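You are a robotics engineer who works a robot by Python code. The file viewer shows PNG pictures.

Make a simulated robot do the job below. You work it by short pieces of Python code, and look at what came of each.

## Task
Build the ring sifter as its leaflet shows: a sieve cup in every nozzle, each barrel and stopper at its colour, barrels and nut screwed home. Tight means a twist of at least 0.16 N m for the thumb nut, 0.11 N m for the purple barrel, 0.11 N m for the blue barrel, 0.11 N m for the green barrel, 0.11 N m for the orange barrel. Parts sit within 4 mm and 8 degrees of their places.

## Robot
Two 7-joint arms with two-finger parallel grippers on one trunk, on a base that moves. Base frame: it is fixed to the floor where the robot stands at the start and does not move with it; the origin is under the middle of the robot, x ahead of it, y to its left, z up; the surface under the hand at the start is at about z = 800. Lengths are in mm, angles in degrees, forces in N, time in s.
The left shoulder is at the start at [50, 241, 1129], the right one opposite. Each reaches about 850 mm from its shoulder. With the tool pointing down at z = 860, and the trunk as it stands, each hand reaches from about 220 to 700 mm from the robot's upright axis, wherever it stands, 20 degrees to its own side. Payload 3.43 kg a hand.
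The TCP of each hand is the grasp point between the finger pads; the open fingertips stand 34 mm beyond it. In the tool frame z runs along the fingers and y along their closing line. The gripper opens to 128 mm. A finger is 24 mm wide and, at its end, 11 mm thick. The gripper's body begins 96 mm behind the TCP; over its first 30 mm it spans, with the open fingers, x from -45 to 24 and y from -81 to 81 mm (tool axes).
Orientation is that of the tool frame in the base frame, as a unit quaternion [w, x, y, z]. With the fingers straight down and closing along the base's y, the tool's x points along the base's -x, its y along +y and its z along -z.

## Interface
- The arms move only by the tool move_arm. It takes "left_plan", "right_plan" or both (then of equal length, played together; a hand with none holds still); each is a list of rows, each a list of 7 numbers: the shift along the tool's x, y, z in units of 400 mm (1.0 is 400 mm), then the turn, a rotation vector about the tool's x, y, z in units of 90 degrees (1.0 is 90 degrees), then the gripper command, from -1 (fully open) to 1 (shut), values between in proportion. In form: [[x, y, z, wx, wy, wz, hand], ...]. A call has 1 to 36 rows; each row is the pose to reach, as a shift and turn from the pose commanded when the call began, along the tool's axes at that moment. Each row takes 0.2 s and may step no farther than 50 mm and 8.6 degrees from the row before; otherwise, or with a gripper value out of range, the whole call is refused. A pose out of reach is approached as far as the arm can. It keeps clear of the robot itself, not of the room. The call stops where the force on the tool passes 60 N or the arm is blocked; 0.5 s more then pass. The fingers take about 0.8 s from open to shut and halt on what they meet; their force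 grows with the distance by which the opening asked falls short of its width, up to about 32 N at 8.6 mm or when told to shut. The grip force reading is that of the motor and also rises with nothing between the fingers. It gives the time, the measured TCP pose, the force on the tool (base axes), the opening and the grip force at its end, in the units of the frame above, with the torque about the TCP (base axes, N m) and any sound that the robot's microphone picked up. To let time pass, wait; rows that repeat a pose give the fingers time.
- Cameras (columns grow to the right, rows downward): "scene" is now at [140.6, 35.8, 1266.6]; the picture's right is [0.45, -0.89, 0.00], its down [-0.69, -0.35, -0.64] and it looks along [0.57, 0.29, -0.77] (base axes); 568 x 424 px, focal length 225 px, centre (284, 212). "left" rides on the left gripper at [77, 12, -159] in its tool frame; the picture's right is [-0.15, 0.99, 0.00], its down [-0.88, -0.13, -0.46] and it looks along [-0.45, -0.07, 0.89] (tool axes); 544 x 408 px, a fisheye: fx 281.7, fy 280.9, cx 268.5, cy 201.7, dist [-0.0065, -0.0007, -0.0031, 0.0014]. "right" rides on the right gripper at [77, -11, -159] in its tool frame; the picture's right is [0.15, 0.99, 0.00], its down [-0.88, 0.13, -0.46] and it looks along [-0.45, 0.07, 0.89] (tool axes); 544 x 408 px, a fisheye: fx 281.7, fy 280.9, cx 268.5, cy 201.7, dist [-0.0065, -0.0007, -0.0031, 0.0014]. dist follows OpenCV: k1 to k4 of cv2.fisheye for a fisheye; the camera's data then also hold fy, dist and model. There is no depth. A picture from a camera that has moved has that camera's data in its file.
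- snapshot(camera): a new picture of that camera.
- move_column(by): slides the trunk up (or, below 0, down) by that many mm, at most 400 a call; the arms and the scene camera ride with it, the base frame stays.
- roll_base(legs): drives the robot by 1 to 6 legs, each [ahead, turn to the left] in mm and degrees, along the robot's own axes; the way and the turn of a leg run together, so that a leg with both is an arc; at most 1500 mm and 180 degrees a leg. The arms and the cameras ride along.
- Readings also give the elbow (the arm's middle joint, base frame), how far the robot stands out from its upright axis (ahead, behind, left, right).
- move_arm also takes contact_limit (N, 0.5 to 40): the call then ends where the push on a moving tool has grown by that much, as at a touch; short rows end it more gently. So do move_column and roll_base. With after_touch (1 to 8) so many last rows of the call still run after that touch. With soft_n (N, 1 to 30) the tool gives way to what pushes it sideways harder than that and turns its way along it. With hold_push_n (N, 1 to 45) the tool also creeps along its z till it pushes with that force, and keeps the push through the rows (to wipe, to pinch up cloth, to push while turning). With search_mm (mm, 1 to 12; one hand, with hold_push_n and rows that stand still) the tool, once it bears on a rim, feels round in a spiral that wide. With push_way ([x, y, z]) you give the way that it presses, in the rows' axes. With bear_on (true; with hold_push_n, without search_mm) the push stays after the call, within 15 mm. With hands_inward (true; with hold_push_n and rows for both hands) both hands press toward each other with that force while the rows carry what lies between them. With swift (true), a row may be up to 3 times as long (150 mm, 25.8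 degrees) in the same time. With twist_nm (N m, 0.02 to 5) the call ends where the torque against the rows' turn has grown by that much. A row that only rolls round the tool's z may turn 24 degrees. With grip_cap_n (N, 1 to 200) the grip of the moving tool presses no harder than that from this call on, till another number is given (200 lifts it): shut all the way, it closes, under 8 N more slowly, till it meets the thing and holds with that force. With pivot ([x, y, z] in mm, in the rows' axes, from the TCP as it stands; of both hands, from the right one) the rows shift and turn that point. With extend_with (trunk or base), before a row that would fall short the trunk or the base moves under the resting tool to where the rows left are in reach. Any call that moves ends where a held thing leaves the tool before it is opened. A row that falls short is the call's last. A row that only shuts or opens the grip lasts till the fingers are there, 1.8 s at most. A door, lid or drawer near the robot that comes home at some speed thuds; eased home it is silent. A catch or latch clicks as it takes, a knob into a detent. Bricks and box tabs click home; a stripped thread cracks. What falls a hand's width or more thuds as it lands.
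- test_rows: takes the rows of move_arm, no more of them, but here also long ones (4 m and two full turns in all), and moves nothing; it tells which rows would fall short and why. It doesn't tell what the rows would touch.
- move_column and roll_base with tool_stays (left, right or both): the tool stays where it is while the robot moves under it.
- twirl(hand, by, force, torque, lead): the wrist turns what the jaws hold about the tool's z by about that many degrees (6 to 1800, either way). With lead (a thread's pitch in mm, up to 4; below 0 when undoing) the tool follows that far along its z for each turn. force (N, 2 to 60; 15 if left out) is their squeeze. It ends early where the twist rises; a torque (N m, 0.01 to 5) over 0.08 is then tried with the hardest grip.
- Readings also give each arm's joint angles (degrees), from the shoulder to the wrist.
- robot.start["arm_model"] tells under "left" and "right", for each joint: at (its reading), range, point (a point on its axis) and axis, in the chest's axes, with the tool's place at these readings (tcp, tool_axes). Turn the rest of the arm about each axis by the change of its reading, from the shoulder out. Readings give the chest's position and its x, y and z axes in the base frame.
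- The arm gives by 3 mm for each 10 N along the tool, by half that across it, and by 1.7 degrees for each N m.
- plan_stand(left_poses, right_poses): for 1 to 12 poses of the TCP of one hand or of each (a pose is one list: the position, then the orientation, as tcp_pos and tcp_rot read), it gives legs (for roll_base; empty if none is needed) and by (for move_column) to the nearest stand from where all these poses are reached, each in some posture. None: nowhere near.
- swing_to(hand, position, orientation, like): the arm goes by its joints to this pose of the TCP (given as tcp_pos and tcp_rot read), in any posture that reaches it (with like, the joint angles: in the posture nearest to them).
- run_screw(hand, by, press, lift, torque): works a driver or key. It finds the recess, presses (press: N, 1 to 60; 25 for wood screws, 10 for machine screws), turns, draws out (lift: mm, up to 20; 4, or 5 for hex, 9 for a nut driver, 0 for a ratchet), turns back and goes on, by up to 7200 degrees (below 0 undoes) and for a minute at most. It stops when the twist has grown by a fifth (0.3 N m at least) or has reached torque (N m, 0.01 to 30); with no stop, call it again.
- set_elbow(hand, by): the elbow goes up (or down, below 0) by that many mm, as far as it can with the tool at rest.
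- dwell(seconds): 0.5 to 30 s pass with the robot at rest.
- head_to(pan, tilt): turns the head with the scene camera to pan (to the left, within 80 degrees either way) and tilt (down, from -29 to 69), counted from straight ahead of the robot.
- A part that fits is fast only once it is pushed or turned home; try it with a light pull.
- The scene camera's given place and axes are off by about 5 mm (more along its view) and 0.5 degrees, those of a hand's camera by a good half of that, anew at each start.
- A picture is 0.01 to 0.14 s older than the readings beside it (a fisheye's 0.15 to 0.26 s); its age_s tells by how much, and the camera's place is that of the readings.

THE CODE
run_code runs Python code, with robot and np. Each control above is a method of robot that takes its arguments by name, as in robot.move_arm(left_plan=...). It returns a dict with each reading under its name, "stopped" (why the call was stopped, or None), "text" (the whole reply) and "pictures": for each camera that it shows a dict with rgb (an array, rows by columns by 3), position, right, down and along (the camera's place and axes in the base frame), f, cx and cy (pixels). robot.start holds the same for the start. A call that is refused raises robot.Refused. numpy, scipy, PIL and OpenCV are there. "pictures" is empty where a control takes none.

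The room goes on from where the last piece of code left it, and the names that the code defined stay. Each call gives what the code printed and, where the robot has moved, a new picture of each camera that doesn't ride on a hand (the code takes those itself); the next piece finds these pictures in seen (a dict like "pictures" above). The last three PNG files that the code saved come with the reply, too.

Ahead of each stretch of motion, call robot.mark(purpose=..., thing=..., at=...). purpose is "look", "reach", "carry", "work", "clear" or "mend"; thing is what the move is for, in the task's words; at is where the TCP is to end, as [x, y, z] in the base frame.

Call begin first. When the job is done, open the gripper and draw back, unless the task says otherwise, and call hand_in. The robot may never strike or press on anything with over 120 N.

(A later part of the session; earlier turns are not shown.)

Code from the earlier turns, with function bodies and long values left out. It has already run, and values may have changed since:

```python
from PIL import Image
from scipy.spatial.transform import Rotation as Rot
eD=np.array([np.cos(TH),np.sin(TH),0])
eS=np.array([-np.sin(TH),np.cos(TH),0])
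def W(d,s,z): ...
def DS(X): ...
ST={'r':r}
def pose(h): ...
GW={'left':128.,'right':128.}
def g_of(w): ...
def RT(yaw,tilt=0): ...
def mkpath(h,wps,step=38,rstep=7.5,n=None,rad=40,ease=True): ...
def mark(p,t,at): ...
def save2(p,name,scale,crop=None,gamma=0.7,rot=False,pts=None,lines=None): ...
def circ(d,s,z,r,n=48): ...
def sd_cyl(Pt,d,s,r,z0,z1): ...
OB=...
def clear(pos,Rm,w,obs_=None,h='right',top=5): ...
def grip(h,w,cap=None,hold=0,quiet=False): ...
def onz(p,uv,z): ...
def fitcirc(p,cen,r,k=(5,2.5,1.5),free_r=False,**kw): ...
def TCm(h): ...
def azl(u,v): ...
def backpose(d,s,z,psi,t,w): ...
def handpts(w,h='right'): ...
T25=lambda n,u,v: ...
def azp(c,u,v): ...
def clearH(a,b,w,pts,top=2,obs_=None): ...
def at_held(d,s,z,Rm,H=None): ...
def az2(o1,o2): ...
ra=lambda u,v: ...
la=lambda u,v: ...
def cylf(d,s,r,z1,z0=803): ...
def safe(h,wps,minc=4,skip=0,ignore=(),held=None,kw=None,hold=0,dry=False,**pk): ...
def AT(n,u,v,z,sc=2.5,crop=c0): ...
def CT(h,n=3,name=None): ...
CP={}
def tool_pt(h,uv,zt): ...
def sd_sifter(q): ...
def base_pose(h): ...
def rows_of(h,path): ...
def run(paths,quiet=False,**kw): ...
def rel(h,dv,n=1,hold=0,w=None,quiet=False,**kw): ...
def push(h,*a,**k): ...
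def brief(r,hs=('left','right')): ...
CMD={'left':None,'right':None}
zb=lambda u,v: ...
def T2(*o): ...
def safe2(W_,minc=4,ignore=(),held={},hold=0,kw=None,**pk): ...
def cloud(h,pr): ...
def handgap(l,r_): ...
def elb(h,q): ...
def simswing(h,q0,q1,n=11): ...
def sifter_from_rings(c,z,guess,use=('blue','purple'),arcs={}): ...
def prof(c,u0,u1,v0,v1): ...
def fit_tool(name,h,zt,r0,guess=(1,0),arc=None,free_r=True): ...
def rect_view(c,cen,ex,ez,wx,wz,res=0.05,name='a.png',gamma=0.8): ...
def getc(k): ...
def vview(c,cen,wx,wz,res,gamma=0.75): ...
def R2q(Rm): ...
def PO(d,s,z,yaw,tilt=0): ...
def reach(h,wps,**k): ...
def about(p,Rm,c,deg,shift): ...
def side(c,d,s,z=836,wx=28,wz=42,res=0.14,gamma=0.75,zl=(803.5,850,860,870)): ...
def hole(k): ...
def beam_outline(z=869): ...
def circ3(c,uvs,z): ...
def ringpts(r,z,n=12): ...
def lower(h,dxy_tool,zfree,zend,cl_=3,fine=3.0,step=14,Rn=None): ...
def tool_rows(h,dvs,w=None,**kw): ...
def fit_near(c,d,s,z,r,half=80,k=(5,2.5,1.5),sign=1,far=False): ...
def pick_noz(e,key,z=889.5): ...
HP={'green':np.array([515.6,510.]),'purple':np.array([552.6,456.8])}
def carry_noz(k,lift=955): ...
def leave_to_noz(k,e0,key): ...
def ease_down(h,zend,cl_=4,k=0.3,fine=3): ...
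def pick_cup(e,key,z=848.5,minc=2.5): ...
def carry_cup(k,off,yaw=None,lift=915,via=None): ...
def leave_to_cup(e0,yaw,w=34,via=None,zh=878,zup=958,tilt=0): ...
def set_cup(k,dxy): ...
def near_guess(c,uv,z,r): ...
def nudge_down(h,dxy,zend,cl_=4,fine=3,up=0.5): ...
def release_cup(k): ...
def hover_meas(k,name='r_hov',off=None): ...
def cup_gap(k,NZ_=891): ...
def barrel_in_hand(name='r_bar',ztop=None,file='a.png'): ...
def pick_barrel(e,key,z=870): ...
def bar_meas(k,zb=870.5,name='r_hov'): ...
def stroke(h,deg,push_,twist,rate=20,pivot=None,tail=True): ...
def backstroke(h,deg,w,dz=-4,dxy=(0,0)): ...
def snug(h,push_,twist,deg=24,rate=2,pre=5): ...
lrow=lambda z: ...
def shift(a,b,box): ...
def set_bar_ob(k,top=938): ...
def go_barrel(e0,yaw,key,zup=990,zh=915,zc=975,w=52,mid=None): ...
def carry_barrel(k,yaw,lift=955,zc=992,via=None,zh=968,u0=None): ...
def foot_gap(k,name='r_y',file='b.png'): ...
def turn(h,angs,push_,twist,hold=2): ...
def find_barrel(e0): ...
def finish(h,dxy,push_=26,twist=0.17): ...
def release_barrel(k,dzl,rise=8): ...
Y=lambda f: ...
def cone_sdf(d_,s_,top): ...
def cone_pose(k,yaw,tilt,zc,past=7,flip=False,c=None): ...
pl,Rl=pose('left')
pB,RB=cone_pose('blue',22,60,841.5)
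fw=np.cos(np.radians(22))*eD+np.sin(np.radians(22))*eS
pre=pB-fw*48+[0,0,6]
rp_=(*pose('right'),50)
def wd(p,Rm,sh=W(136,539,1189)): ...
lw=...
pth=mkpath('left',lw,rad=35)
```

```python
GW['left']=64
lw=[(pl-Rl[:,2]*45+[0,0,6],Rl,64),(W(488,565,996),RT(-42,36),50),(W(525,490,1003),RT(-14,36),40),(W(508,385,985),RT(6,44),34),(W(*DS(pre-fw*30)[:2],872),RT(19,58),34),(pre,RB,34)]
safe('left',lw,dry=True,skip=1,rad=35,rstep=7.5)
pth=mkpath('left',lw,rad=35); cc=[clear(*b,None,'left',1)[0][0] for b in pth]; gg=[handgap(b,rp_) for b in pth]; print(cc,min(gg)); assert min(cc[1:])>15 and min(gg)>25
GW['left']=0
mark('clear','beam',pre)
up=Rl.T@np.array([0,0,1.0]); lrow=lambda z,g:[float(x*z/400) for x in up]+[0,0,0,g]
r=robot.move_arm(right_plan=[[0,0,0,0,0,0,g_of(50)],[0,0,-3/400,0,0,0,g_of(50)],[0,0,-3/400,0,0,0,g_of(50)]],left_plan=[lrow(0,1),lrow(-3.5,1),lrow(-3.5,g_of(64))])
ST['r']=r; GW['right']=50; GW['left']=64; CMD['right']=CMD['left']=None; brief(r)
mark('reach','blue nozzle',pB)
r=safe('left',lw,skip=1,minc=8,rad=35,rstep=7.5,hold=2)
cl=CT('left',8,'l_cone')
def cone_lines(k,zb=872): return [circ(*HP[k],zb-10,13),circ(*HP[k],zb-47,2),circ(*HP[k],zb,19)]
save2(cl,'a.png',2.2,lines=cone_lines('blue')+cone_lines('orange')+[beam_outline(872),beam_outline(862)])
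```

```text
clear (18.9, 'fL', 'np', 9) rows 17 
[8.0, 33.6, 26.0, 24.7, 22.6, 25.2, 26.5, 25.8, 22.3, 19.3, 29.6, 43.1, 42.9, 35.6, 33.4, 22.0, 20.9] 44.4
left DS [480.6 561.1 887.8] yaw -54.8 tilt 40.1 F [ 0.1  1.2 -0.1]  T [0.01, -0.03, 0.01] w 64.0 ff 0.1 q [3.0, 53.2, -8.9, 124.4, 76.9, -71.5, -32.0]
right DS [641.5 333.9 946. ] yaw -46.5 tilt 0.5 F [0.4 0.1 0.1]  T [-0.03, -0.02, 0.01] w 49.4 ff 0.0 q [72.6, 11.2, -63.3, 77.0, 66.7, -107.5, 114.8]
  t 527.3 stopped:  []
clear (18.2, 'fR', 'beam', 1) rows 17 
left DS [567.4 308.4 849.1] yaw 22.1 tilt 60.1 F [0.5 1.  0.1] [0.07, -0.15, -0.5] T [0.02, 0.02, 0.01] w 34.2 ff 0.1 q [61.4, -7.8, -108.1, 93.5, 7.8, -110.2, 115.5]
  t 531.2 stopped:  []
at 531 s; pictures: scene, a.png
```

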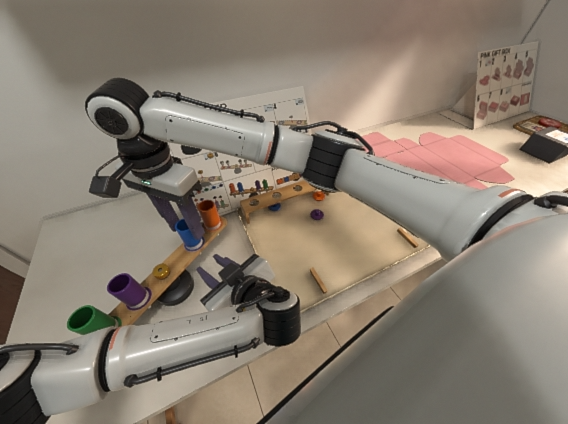

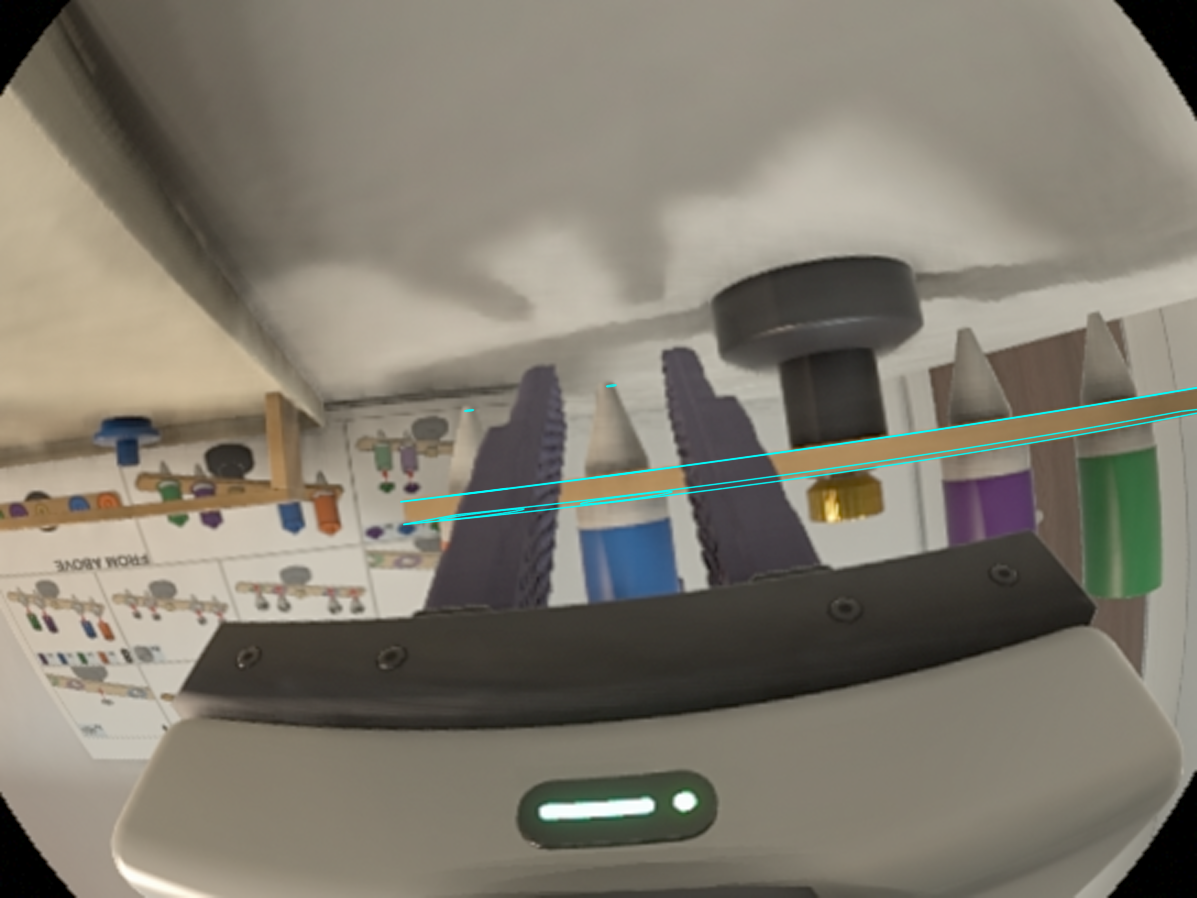

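```python
cl=CT('left',20,'l_cone')
def side2(c,d,s,z,wx,wz,res,zl=()):
    return side(c,d,s,z=z,wx=wx,wz=wz,res=res,gamma=0.8,zl=zl)
a=side2(cl,*HP['blue'],860,30,42,0.11,(825,841.5,862,872,882)); b=side2(cl,586.2,409.8,860,30,42,0.11,(862,872,890)); 
Image.fromarray(np.hstack([a,b])).save('a.png')
a=side2(cl,*HP['purple'],860,30,42,0.11,(825,862,872,882)); b=side2(cl,*HP['green'],860,30,42,0.11,(825,862,872,882)); 
Image.fromarray(np.hstack([a,b])).save('b.png')
Image.fromarray(side2(cl,716,91,822,34,32,0.08,(803.5,810,815,820,830,847.6))).save('c.png')
```

```text
at 531 s; pictures: a.png, b.png, c.png
```

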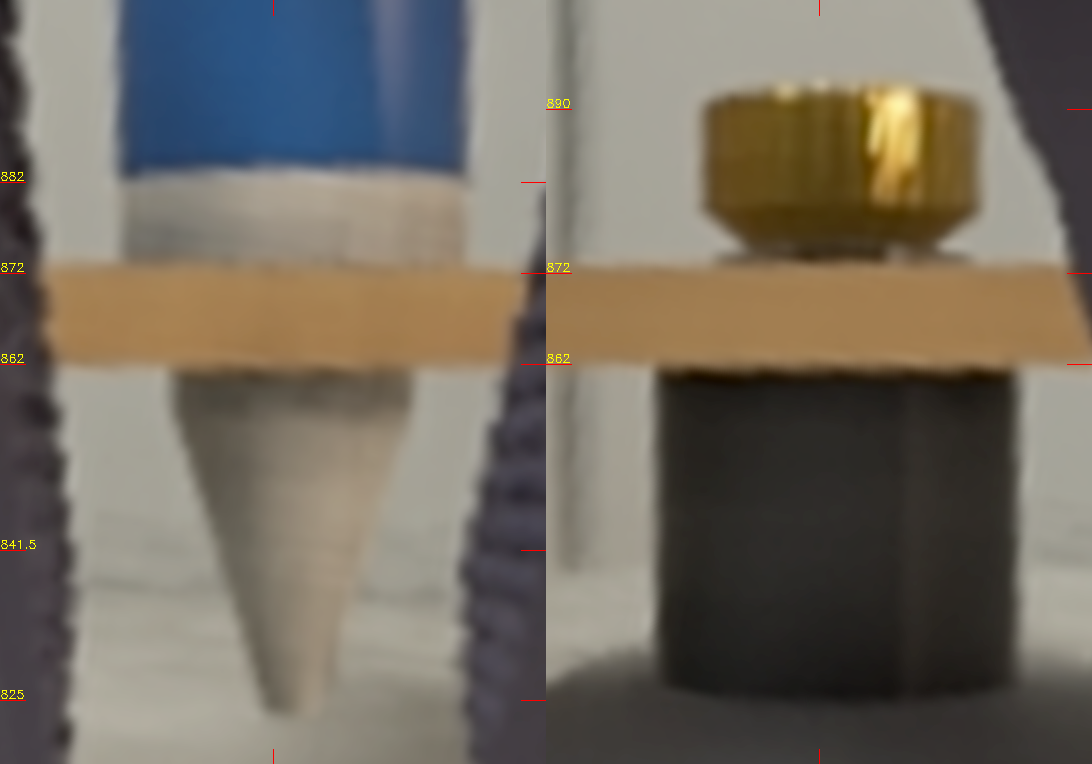

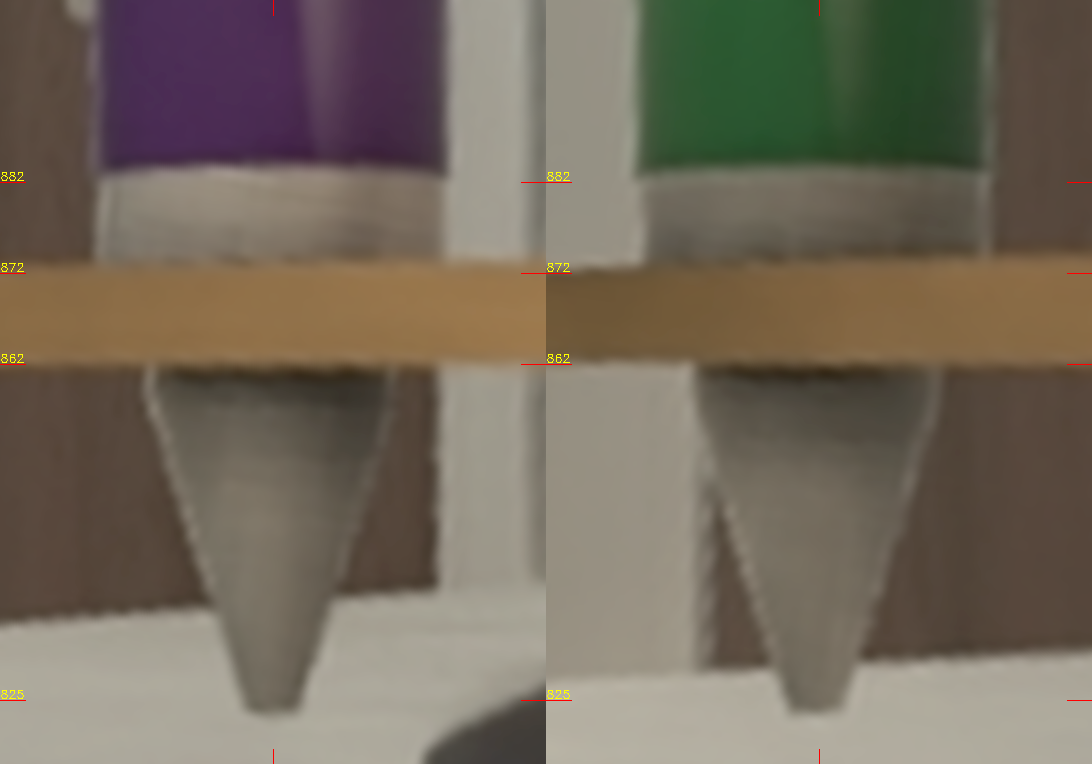

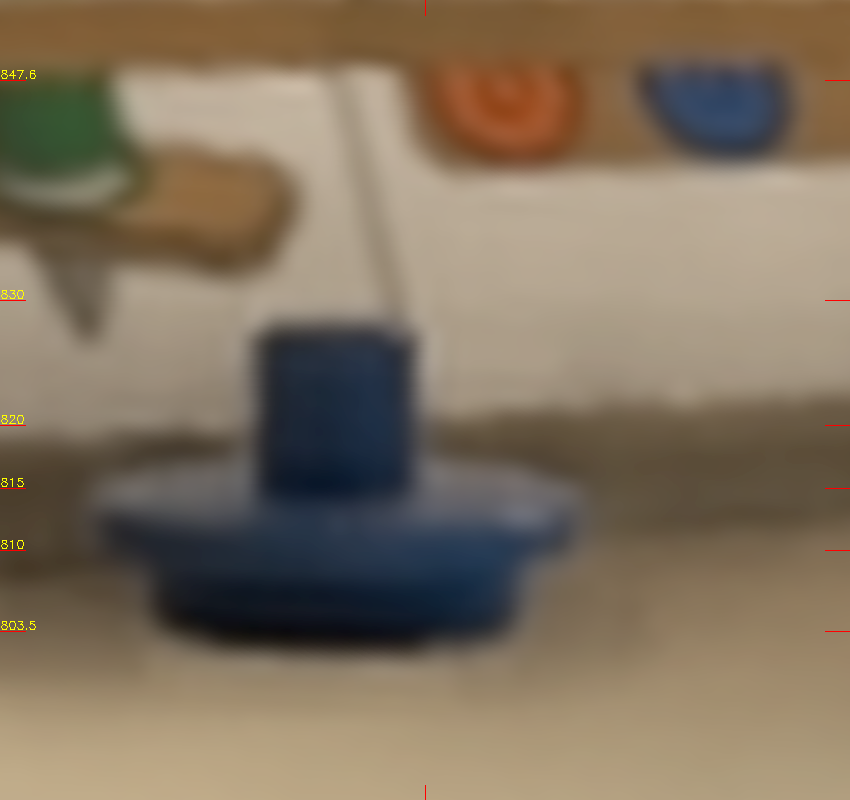

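```python
lat=np.array([-np.sin(np.radians(22)),np.cos(np.radians(22))])
cB_=HP['blue']-2.2*lat
pB,RB=cone_pose('blue',22,60,840,c=cB_)
OB['nb']=cone_sdf(*cB_,940)
pl,Rl=pose('left'); CMD['left']=None
r=safe('left',[(pB-fw*25+[0,0,0.5],RB,32),(pB,RB,30)],minc=2.5,step=10,rad=10,hold=1,kw=dict(contact_limit=4))
cl=CT('left',8,'l_cone2')
save2(cl,'a.png',6,crop=(205,140,355,290),lines=[circ(*cB_,857,13),circ(*cB_,824,3),circ(*cB_,872,19)])
p,Rm=pose('left'); print(Rm.T@(W(*cB_,840)-p))
```

```text
clear (3.6, 'fL', 'beam', 6) rows 7 
left DS [612.4 323.4 844.2] yaw 22.4 tilt 60.0 F [-0.1  0.8 -0.6]  T [-0.05, 0.04, -0.01] w 30.0 ff 0.0 q [63.2, -5.7, -106.9, 87.6, 8.3, -101.8, 113.6]
  t 533.6 stopped:  []
[-10.72752894  -0.92246182  26.96262345]
at 534 s; pictures: scene, a.png
```

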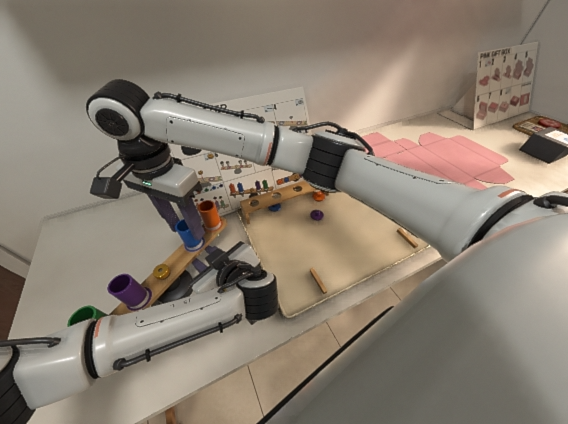

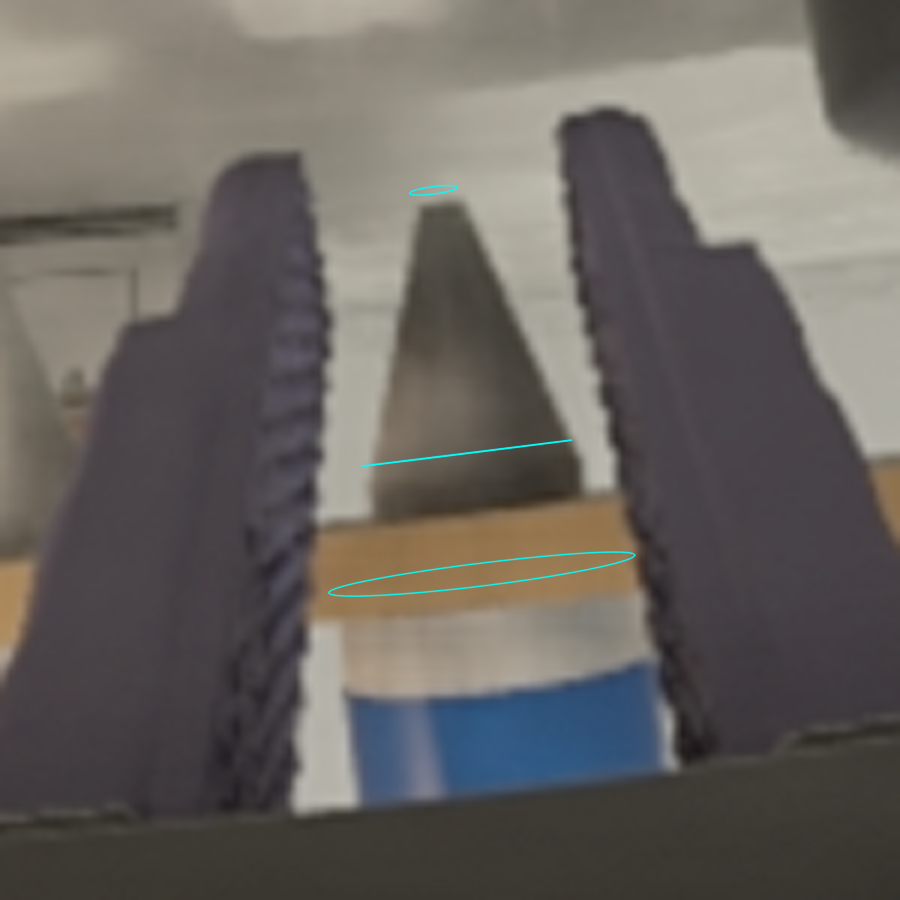

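```python
mark('work','blue nozzle',pose('left')[0])
r=grip('left',0,cap=200,hold=1); brief(r,('right',))
cl=CT('left',8,'l_cone3'); save2(cl,'b.png',6,crop=(205,140,355,290),lines=[circ(*cB_,857,13),circ(*cB_,824,3),circ(*cB_,872,19)])
ob,of=barrel_in_hand('r_b2',ztop=pose('right')[0][2]-938)
```

```text
left DS [612.5 323.3 844.3] yaw 22.2 tilt 60.1 F [-0.2  0.   0.2] [0.02, -0.21, 0.05] T [0.02, 0.03, 0.01] w 15.3 ff 31.9 q [63.2, -5.6, -106.8, 87.6, 8.2, -101.8, 113.7]
  t 534.4 stopped:  []
right DS [641.4 334.  945.8] yaw -46.7 tilt 0.3 F [-0.8 -0.5 -0.6] [0.1, -0.01, 0.07] T [-0.01, 0.01, -0.02] w 49.4 ff 0.1 q [72.5, 11.2, -63.4, 77.0, 66.6, -107.4, 114.8]
  t 534.4 stopped:  []
top near/far [ 1.78 -2.28  7.79] (29, 30, 0.47) [ 1.77 -2.71  7.79] (24, 28, 0.35)
foot [ 2.27 -1.53 63.79] (18, 19, 0.25)
at 534 s; pictures: scene, b.png, a.png
```

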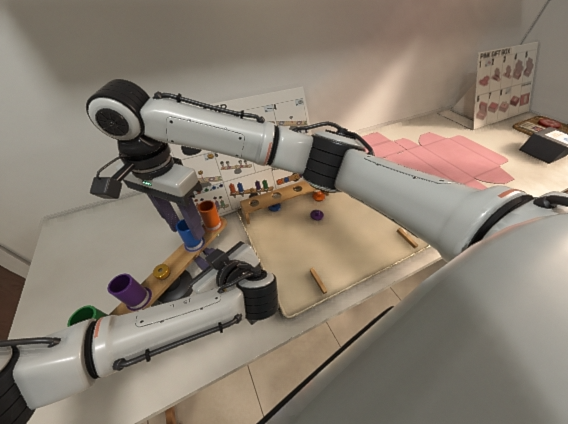

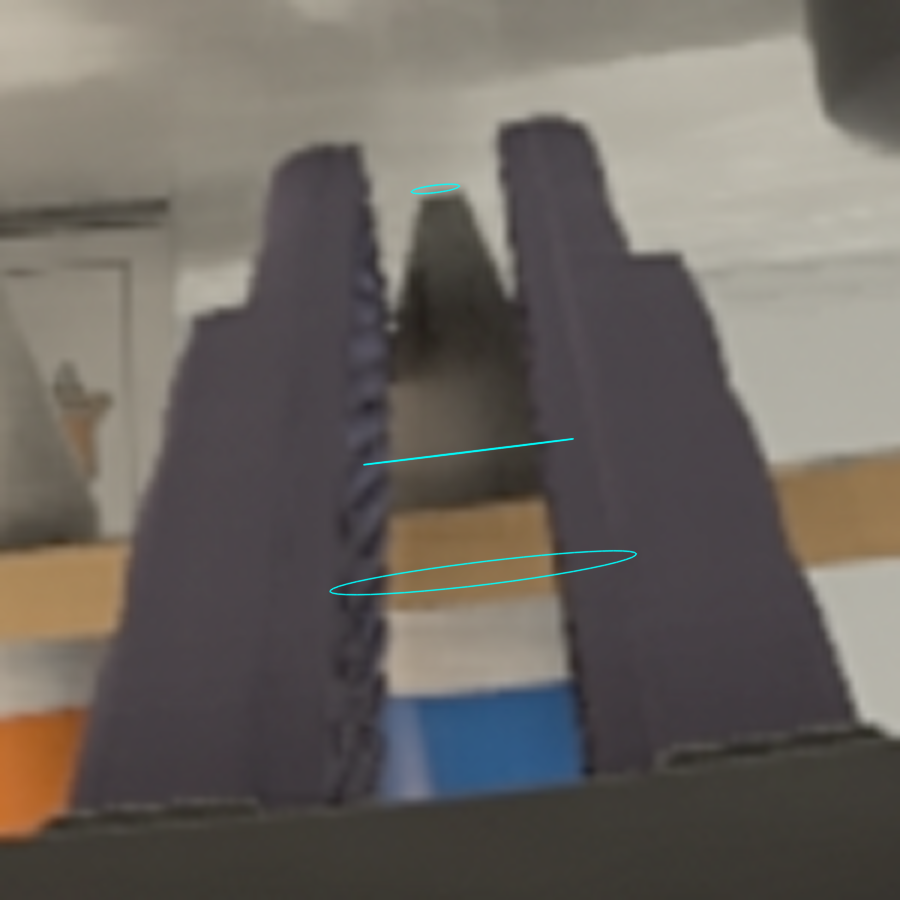

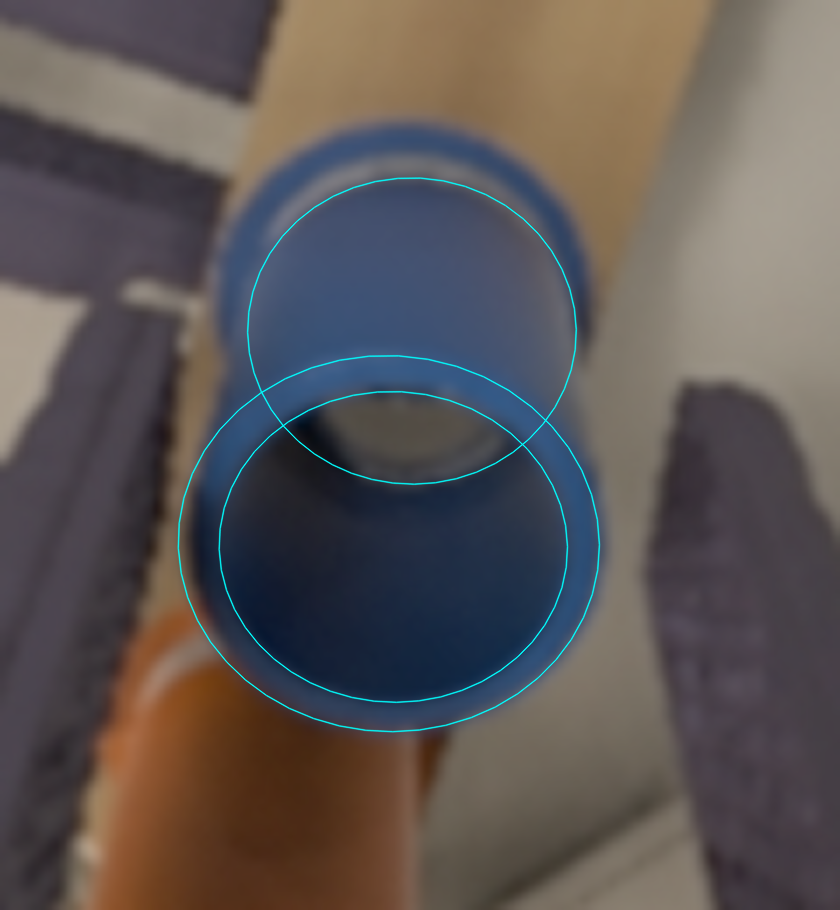

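```python
mark('work','blue barrel',pose('right')[0])
r=robot.move_arm(right_plan=[[1.7/400,-1.8/400,0,0,0,0,g_of(43)],[1.7/400,-1.8/400,0,0,0,0,1]]); ST['r']=r; GW['right']=0; brief(r)
def bare_twist(twist=0.16,deg=40,rate=1.5):
    R0=pose('right')[1]; j0=ST['r']['right_joint angles'][6]
    rows=[[0,0,0,0,0,float(v)/90,1] for v in np.arange(rate,deg+.01,rate)]
    r=robot.move_arm(right_plan=rows,twist_nm=twist); ST['r']=r; CMD['right']=None; brief(r)
    print('turned',np.degrees(Rot.from_matrix(R0.T@pose('right')[1]).as_rotvec()).round(1),round(r['right_joint angles'][6]-j0,1)); print(r['stopped']); return r
r=bare_twist()
```

```text
left DS [612.4 323.4 844.2] yaw 22.2 tilt 60.1 F [0.4 0.3 0. ]  T [-0.01, 0.02, 0.0] w 15.2 ff 32.2 q [63.3, -5.6, -106.8, 87.7, 8.3, -101.9, 113.6]
right DS [637.2 334.3 945.6] yaw -46.7 tilt 0.5 F [ 0.1 -0.3 -0.5]  T [0.01, -0.02, 0.02] w 37.9 ff 32.4 q [73.4, 11.6, -64.9, 77.6, 68.1, -106.5, 115.9]
  t 535.5 stopped:  []
left DS [612.4 323.4 844.2] yaw 22.1 tilt 60.1 F [0.4 0.8 0.7]  T [-0.01, 0.03, 0.08] w 15.2 ff 32.3 q [63.2, -5.6, -106.9, 87.7, 8.2, -101.7, 113.6]
right DS [637.3 334.3 945.6] yaw -48.2 tilt 0.6 F [-0.9  0.3 -0.3]  T [0.02, 0.0, -0.12] w 37.9 ff 31.7 q [74.1, 12.0, -66.3, 77.7, 69.2, -105.6, 117.8]
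  t 536.4 stopped: stopped in row 3 (right hand): the torque grew by the amount asked; the commanded pose is now the measured one []
turned [-0.1 -0.1  1.6] 1.9
stopped in row 3 (right hand): the torque grew by the amount asked; the commanded pose is now the measured one
at 536 s; pictures: scene
```

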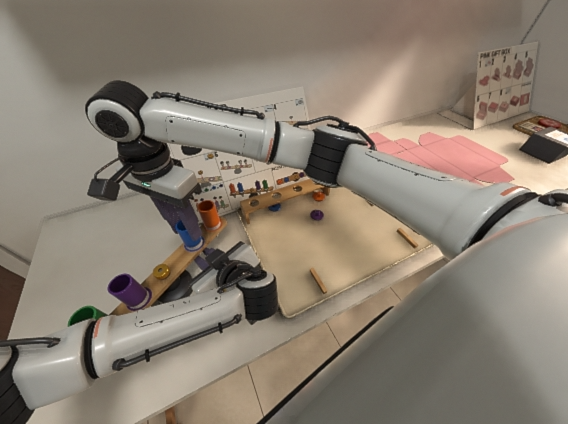

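```python
mark('clear','blue barrel',pose('right')[0]+[0,0,45])
r=robot.move_arm(right_plan=[[0,0,0,0,0,0,g_of(50)]],left_plan=[[0,0,0,0,0,0,g_of(32)]]); ST['r']=r; GW['right']=50; GW['left']=32; CMD['right']=CMD['left']=None
def stop_sdf(d_,s_,z0=803.5): return lambda q:np.minimum(sd_cyl(q,d_,s_,19.6,z0,z0+10.7),sd_cyl(q,d_,s_,6.4,z0,z0+24.7))
OB['pstop']=stop_sdf(635,-9); OB['gstop']=stop_sdf(706.7,-222.3); OB['ostop']=stop_sdf(698,-53); OB['bstop']=stop_sdf(717,93)
pl,Rl=pose('left'); p=DS(pose('right')[0])
lw=[(pl-fw*66+[0,0,6],Rl,32),(W(520,330,900),RT(16,55),34),(W(505,390,990),RT(4,44),40),(W(522,495,1003),RT(-16,36),48),(W(478,580,1000),RT(-45,36),60),(W(455,603,945),RT(-54.6,40),66)]
rw=[(W(p[0],p[1],992),RT(-44),46),(W(625,150,975),RT(-15),32),(W(634,0,925),RT(3),26),(W(635,-9,882),RT(5),26)]
mark('reach','purple stopper',W(635,-9,852.5))
r=safe2({'left':lw,'right':rw},minc=2.5,hold=2,rad=30,step=40)
cr=CT('right',8,'r_ps'); save2(cr,'a.png',2.2)
```

```text
left clear (7.1, 'fL', 'beam', 0)
right clear (4.2, 'fL', 'nb', 0)
hands gap 68.2 rows 16
left DS [454.6 604.4 943.9] yaw -55.0 tilt 40.3 F [0.6 0.4 1.2] [-0.02, 0.0, 0.0] T [0.0, 0.0, 0.0] w 66.5 ff 0.1 q [75.3, 90.0, -88.3, 126.8, 106.9, -45.4, -39.6]
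right DS [637.7  -7.3 882.4] yaw 5.1 tilt 0.3 F [-0.9 -0.4 -0.2] [0.19, 0.43, -0.06] T [0.02, -0.02, 0.04] w 26.7 ff 0.1 q [66.8, 66.4, -72.5, 97.5, 80.7, -87.3, 34.9]
  t 541.4 stopped:  []
at 541 s; pictures: scene, a.png
```

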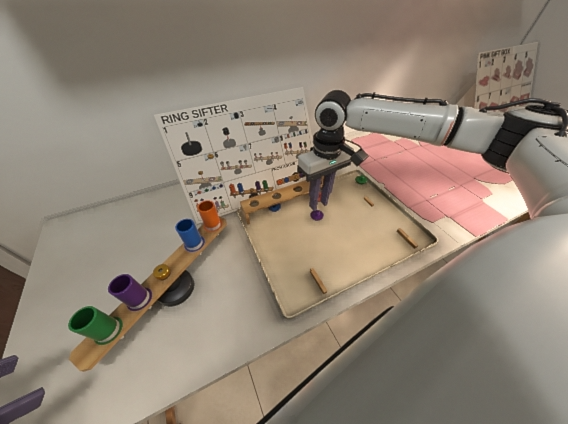

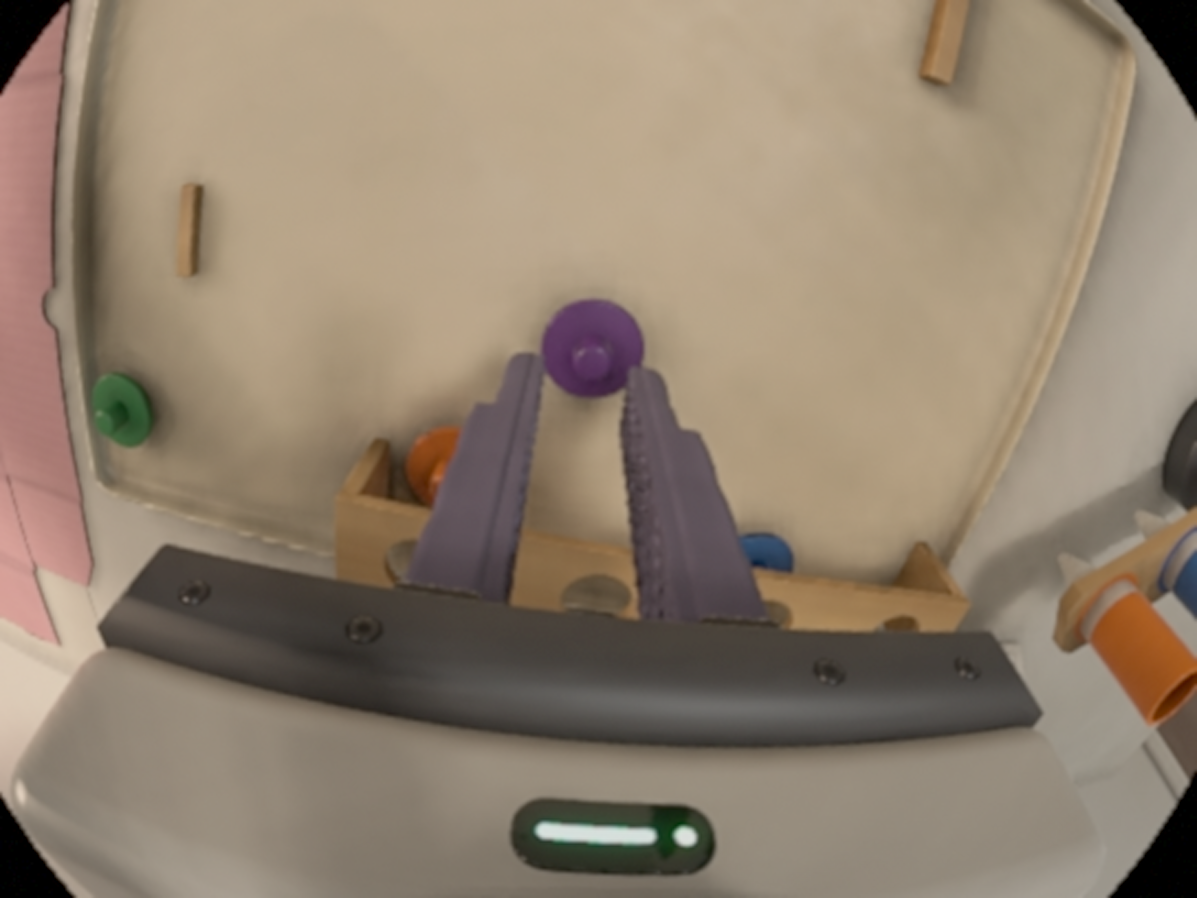

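```python
import inspect
save2(CP['r_ps'],'a.png',scale=2)
print(pose('right'), pose('left'))
```

```text
(array([622.3, 139.6, 882.4]), array([[-0.94878643, -0.3159074 , -0.00261459],
       [-0.3159154 ,  0.94878042,  0.00362882],
       [ 0.0013343 ,  0.00426896, -0.99999   ]])) (array([303.4, 692.8, 943.9]), array([[-0.56919819,  0.66490068,  0.48365329],
       [ 0.50764721,  0.74693096, -0.42940477],
       [-0.64676714,  0.00110883, -0.76268673]]))
at 541 s; pictures: a.png
```

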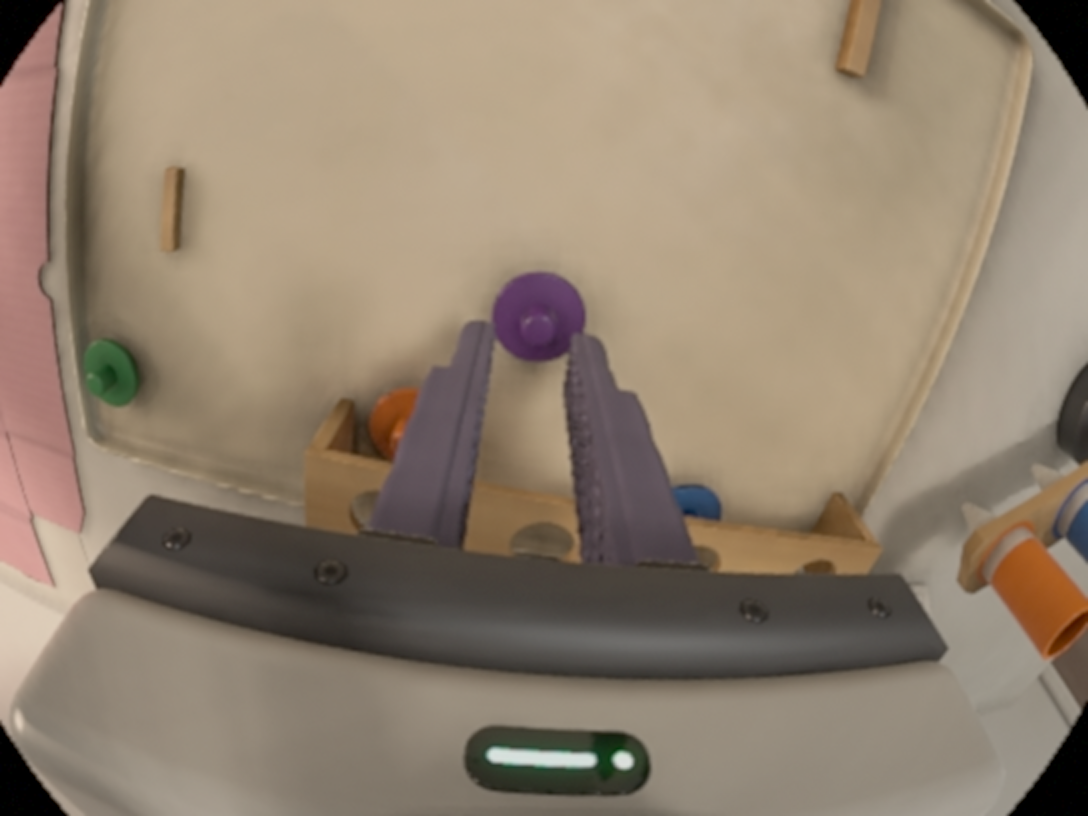

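```python
c=CP['r_ps']
f=fitcirc(c,W(635,-9,813),19.5,k=(5,2.5,1.5),free_r=True,sign=1)
print(DS(f[0]),f[1],f[4])
cen=DS(f[0])
kn=DS(onz(c,np.array([[269,163.5]]),828)[0]); print('knob top',kn)
save2(c,'a.png',scale=8,crop=(215,115,325,205),lines=[circ(cen[0],cen[1],814,f[1]),circ(cen[0],cen[1],828,6.3)])
print(DS(pose('right')[0]), DS(c['position']))
```

```text
[633.1  -4.6 813. ] 19.573890704118707 (43, 46, 0.32)
knob top [632.   -4.9 828. ]
[637.7  -7.3 882.4] [ 557.9  -23.6 1035.1]
at 541 s; pictures: a.png
```

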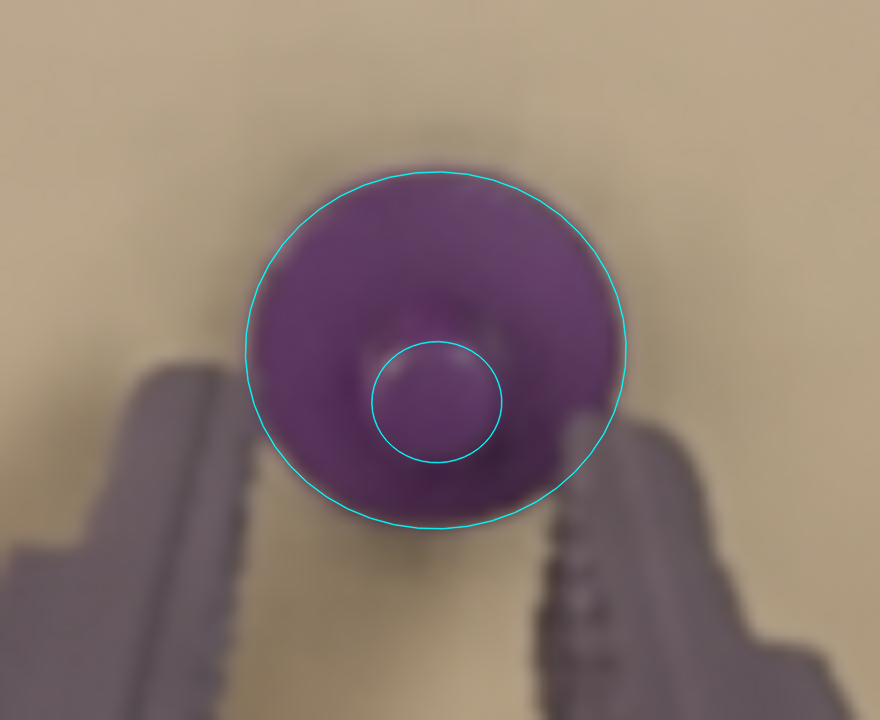

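```python
OB['pstop']=stop_sdf(632.2,-4.5)
tgt=W(632.2,-4.5,852.3)
mark('reach','purple stopper',tgt)
r=safe('right',[(W(632.6,-4.7,868),RT(5,0),None),(tgt,RT(5,0),None)],minc=1.5,hold=1,kw=dict(contact_limit=5))
r=grip('right',0,cap=18,hold=2)
c=CT('right',3,'r_ps_held')
save2(c,'a.png',scale=5,crop=(185,85,365,235))
print(DS(pose('right')[0]))
```

```text
clear (4.1, 'fL', 'pstop', 2) rows 3 
right DS [631.1  -6.2 852.1] yaw 5.1 tilt 0.3 F [0.9 0.5 0.1]  T [-0.02, 0.03, -0.01] w 26.7 ff 0.0 q [63.5, 66.1, -73.6, 97.5, 78.8, -83.4, 35.6]
  t 543.0 stopped:  []
right DS [630.9  -5.6 851.9] yaw 5.0 tilt 0.3 F [ 0.   0.  -0.4] [-0.04, -0.15, 0.23] T [-0.01, 0.01, 0.01] w 12.5 ff 15.7 q [63.5, 65.9, -73.7, 97.6, 78.3, -83.8, 36.0]
  t 544.6 stopped:  []
[630.9  -5.6 851.9]
at 545 s; pictures: scene, a.png
```

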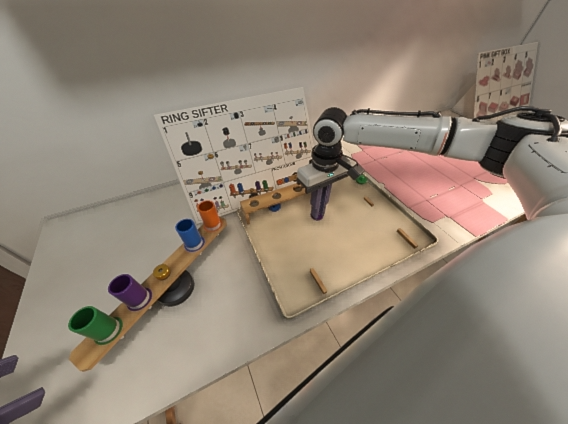

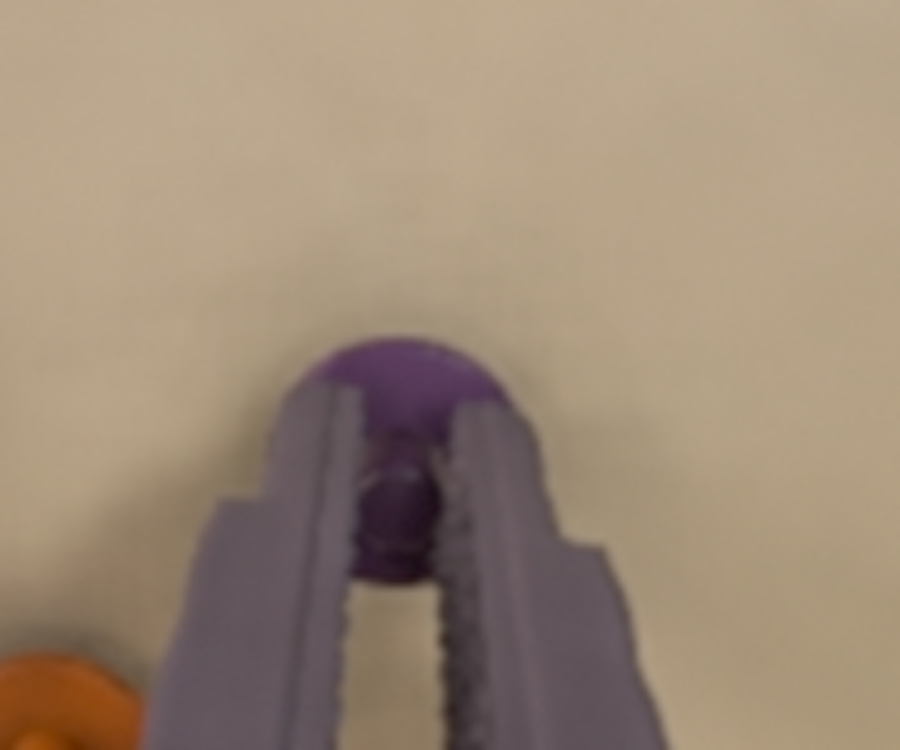

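```python
c=CP['r_ps_held']; p,Rm=pose('right')
cp=DS(c['position']); a=np.degrees(np.arctan2(cp[1]+5,cp[0]-632))
f=fitcirc(c,W(632,-5,813),19.5,k=(4,2.5,1.5),sign=1,arc=[(a-45,a+45),(a+180-22,a+180+22)],n=96)
print(DS(f[0]),f[4], 'tool', (f[0]-p)@Rm)
cen=DS(f[0])
save2(c,'a.png',scale=8,crop=(215,125,325,215),lines=[circ(cen[0],cen[1],814,19.5),circ(cen[0],cen[1],828,6.3)])
save2(c,'b.png',scale=2)
OFFp=(f[0]-p)@Rm
print(OB.keys())
```

```text
[631.1  -5.8 813. ] (34, 34, 0.27) tool [-0.32795722 -0.09920088 38.89944729]
dict_keys(['floor', 'plate', 'leg', 'legR', 'bstop', 'pstop', 'leaflet', 'rim', 'stud', 'stick1', 'beam', 'gstop', 'ostop', 'rimN', 'rimL', 'ng', 'np', 'nb', 'no'])
at 545 s; pictures: a.png, b.png
```

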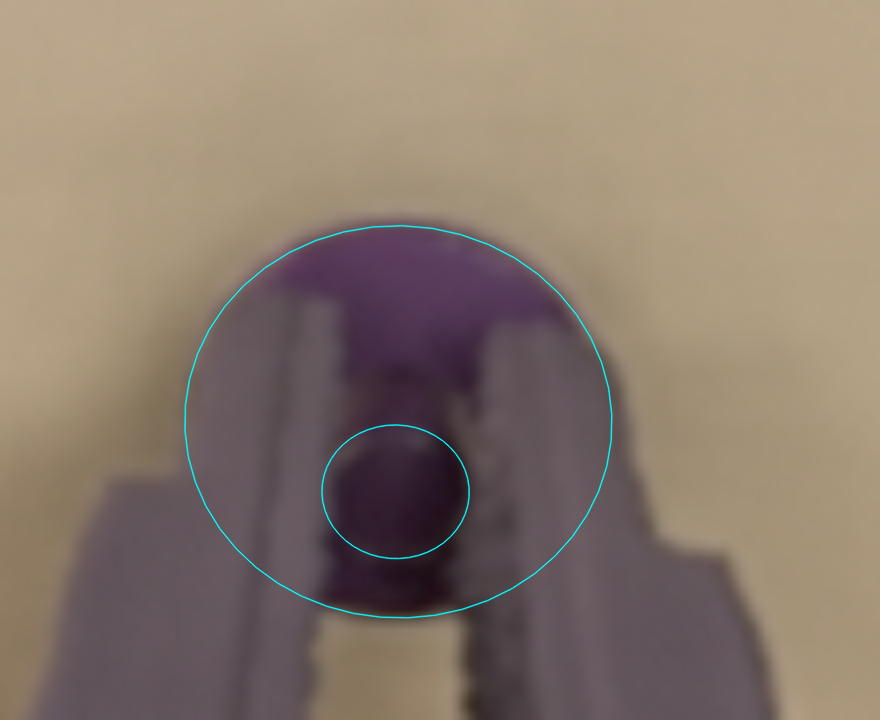

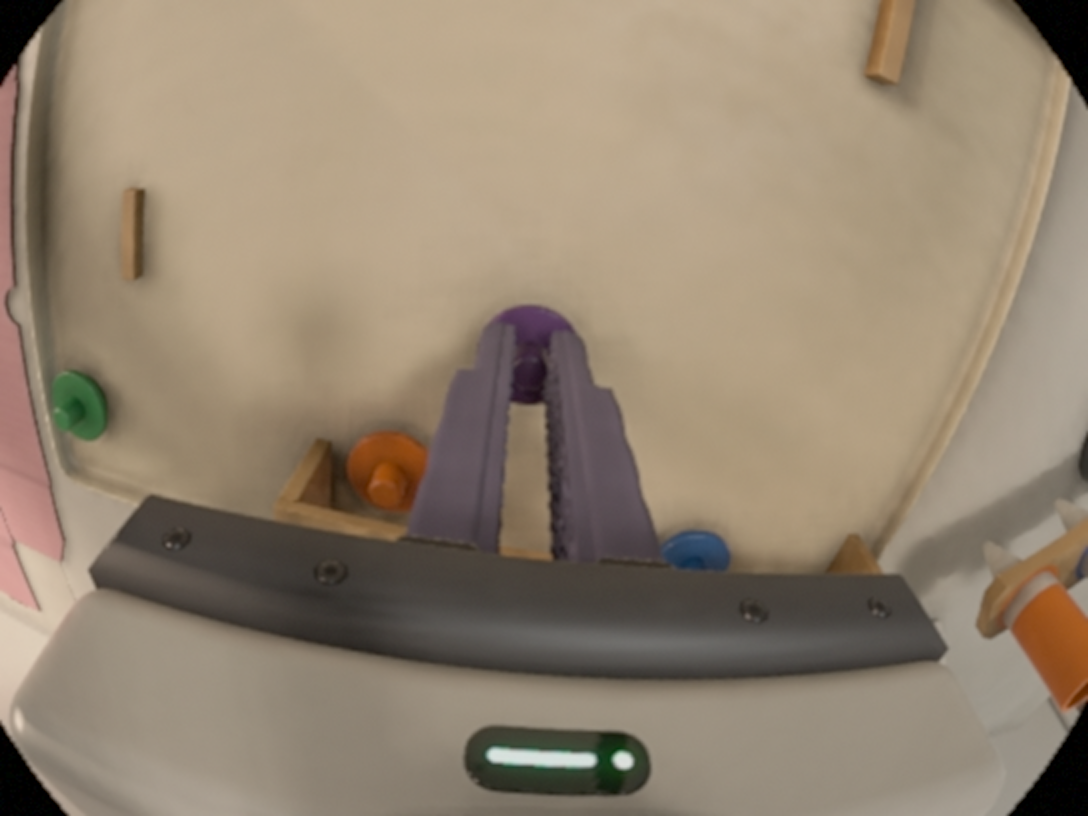

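```python
c=CP['r_ps_held']; c0=CP['r_ps']
f=fit_near(c,698,-53,813,19.5,half=100); print('orange held',f); fo=f[0]
f0=fit_near(c0,698,-53,813,19.5,half=40); print('orange r_ps',f0)
fb=fit_near(c,718,94,813,19.5,half=70); print('blue held',fb)
fb0=fit_near(c0,718,94,813,19.5,half=60); print('blue r_ps',fb0)
fg=fitcirc(c,W(706.7,-222.3,813),19.5,sign=1); print('green',DS(fg[0]),fg[4])
fg0=fitcirc(c0,W(706.7,-222.3,813),19.5,sign=1); print('green',DS(fg0[0]),fg0[4])
def ln(a,b,n=30): return np.array([W(*(np.array(a)+(np.array(b)-np.array(a))*t)) for t in np.linspace(0,1,n)])
L=[ln((691,-92,847.6),(691,188,847.6)),ln((691,-92,853),(691,188,853)),ln((691,-92,803.5),(691,-92,853)),ln((691,-85,803.5),(691,-85,847.6)),ln((691,188,803.5),(691,188,853))]
save2(c,'a.png',scale=8,crop=(125,195,235,285),lines=L+[circ(fo[0],fo[1],814,19.5),circ(fo[0],fo[1],828,6.3)])
save2(c0,'b.png',scale=4,crop=(140,180,450,300),lines=L+[circ(f0[0][0],f0[0][1],814,19.5),circ(fb0[0][0],fb0[0][1],814,19.5)])
save2(c,'c.png',scale=8,crop=(310,240,450,300),lines=L+[circ(fb[0][0],fb[0][1],814,19.5),circ(fb[0][0],fb[0][1],828,6.3)])
```

```text
orange held (array([698.5, -50.6, 813. ]), (17, 20, 0.32))
orange r_ps (array([698.6, -48.7, 813. ]), (6, 6, 0.17))
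blue held (array([715.8,  90.5, 813. ]), (23, 23, 0.27))
blue r_ps (array([718.3,  91.7, 813. ]), (13, 13, 0.1))
green [ 700.8 -219.5  813. ] (25, 32, 0.45)
green [ 703.4 -218.6  813. ] (27, 34, 0.43)
at 545 s; pictures: a.png, b.png, c.png
```

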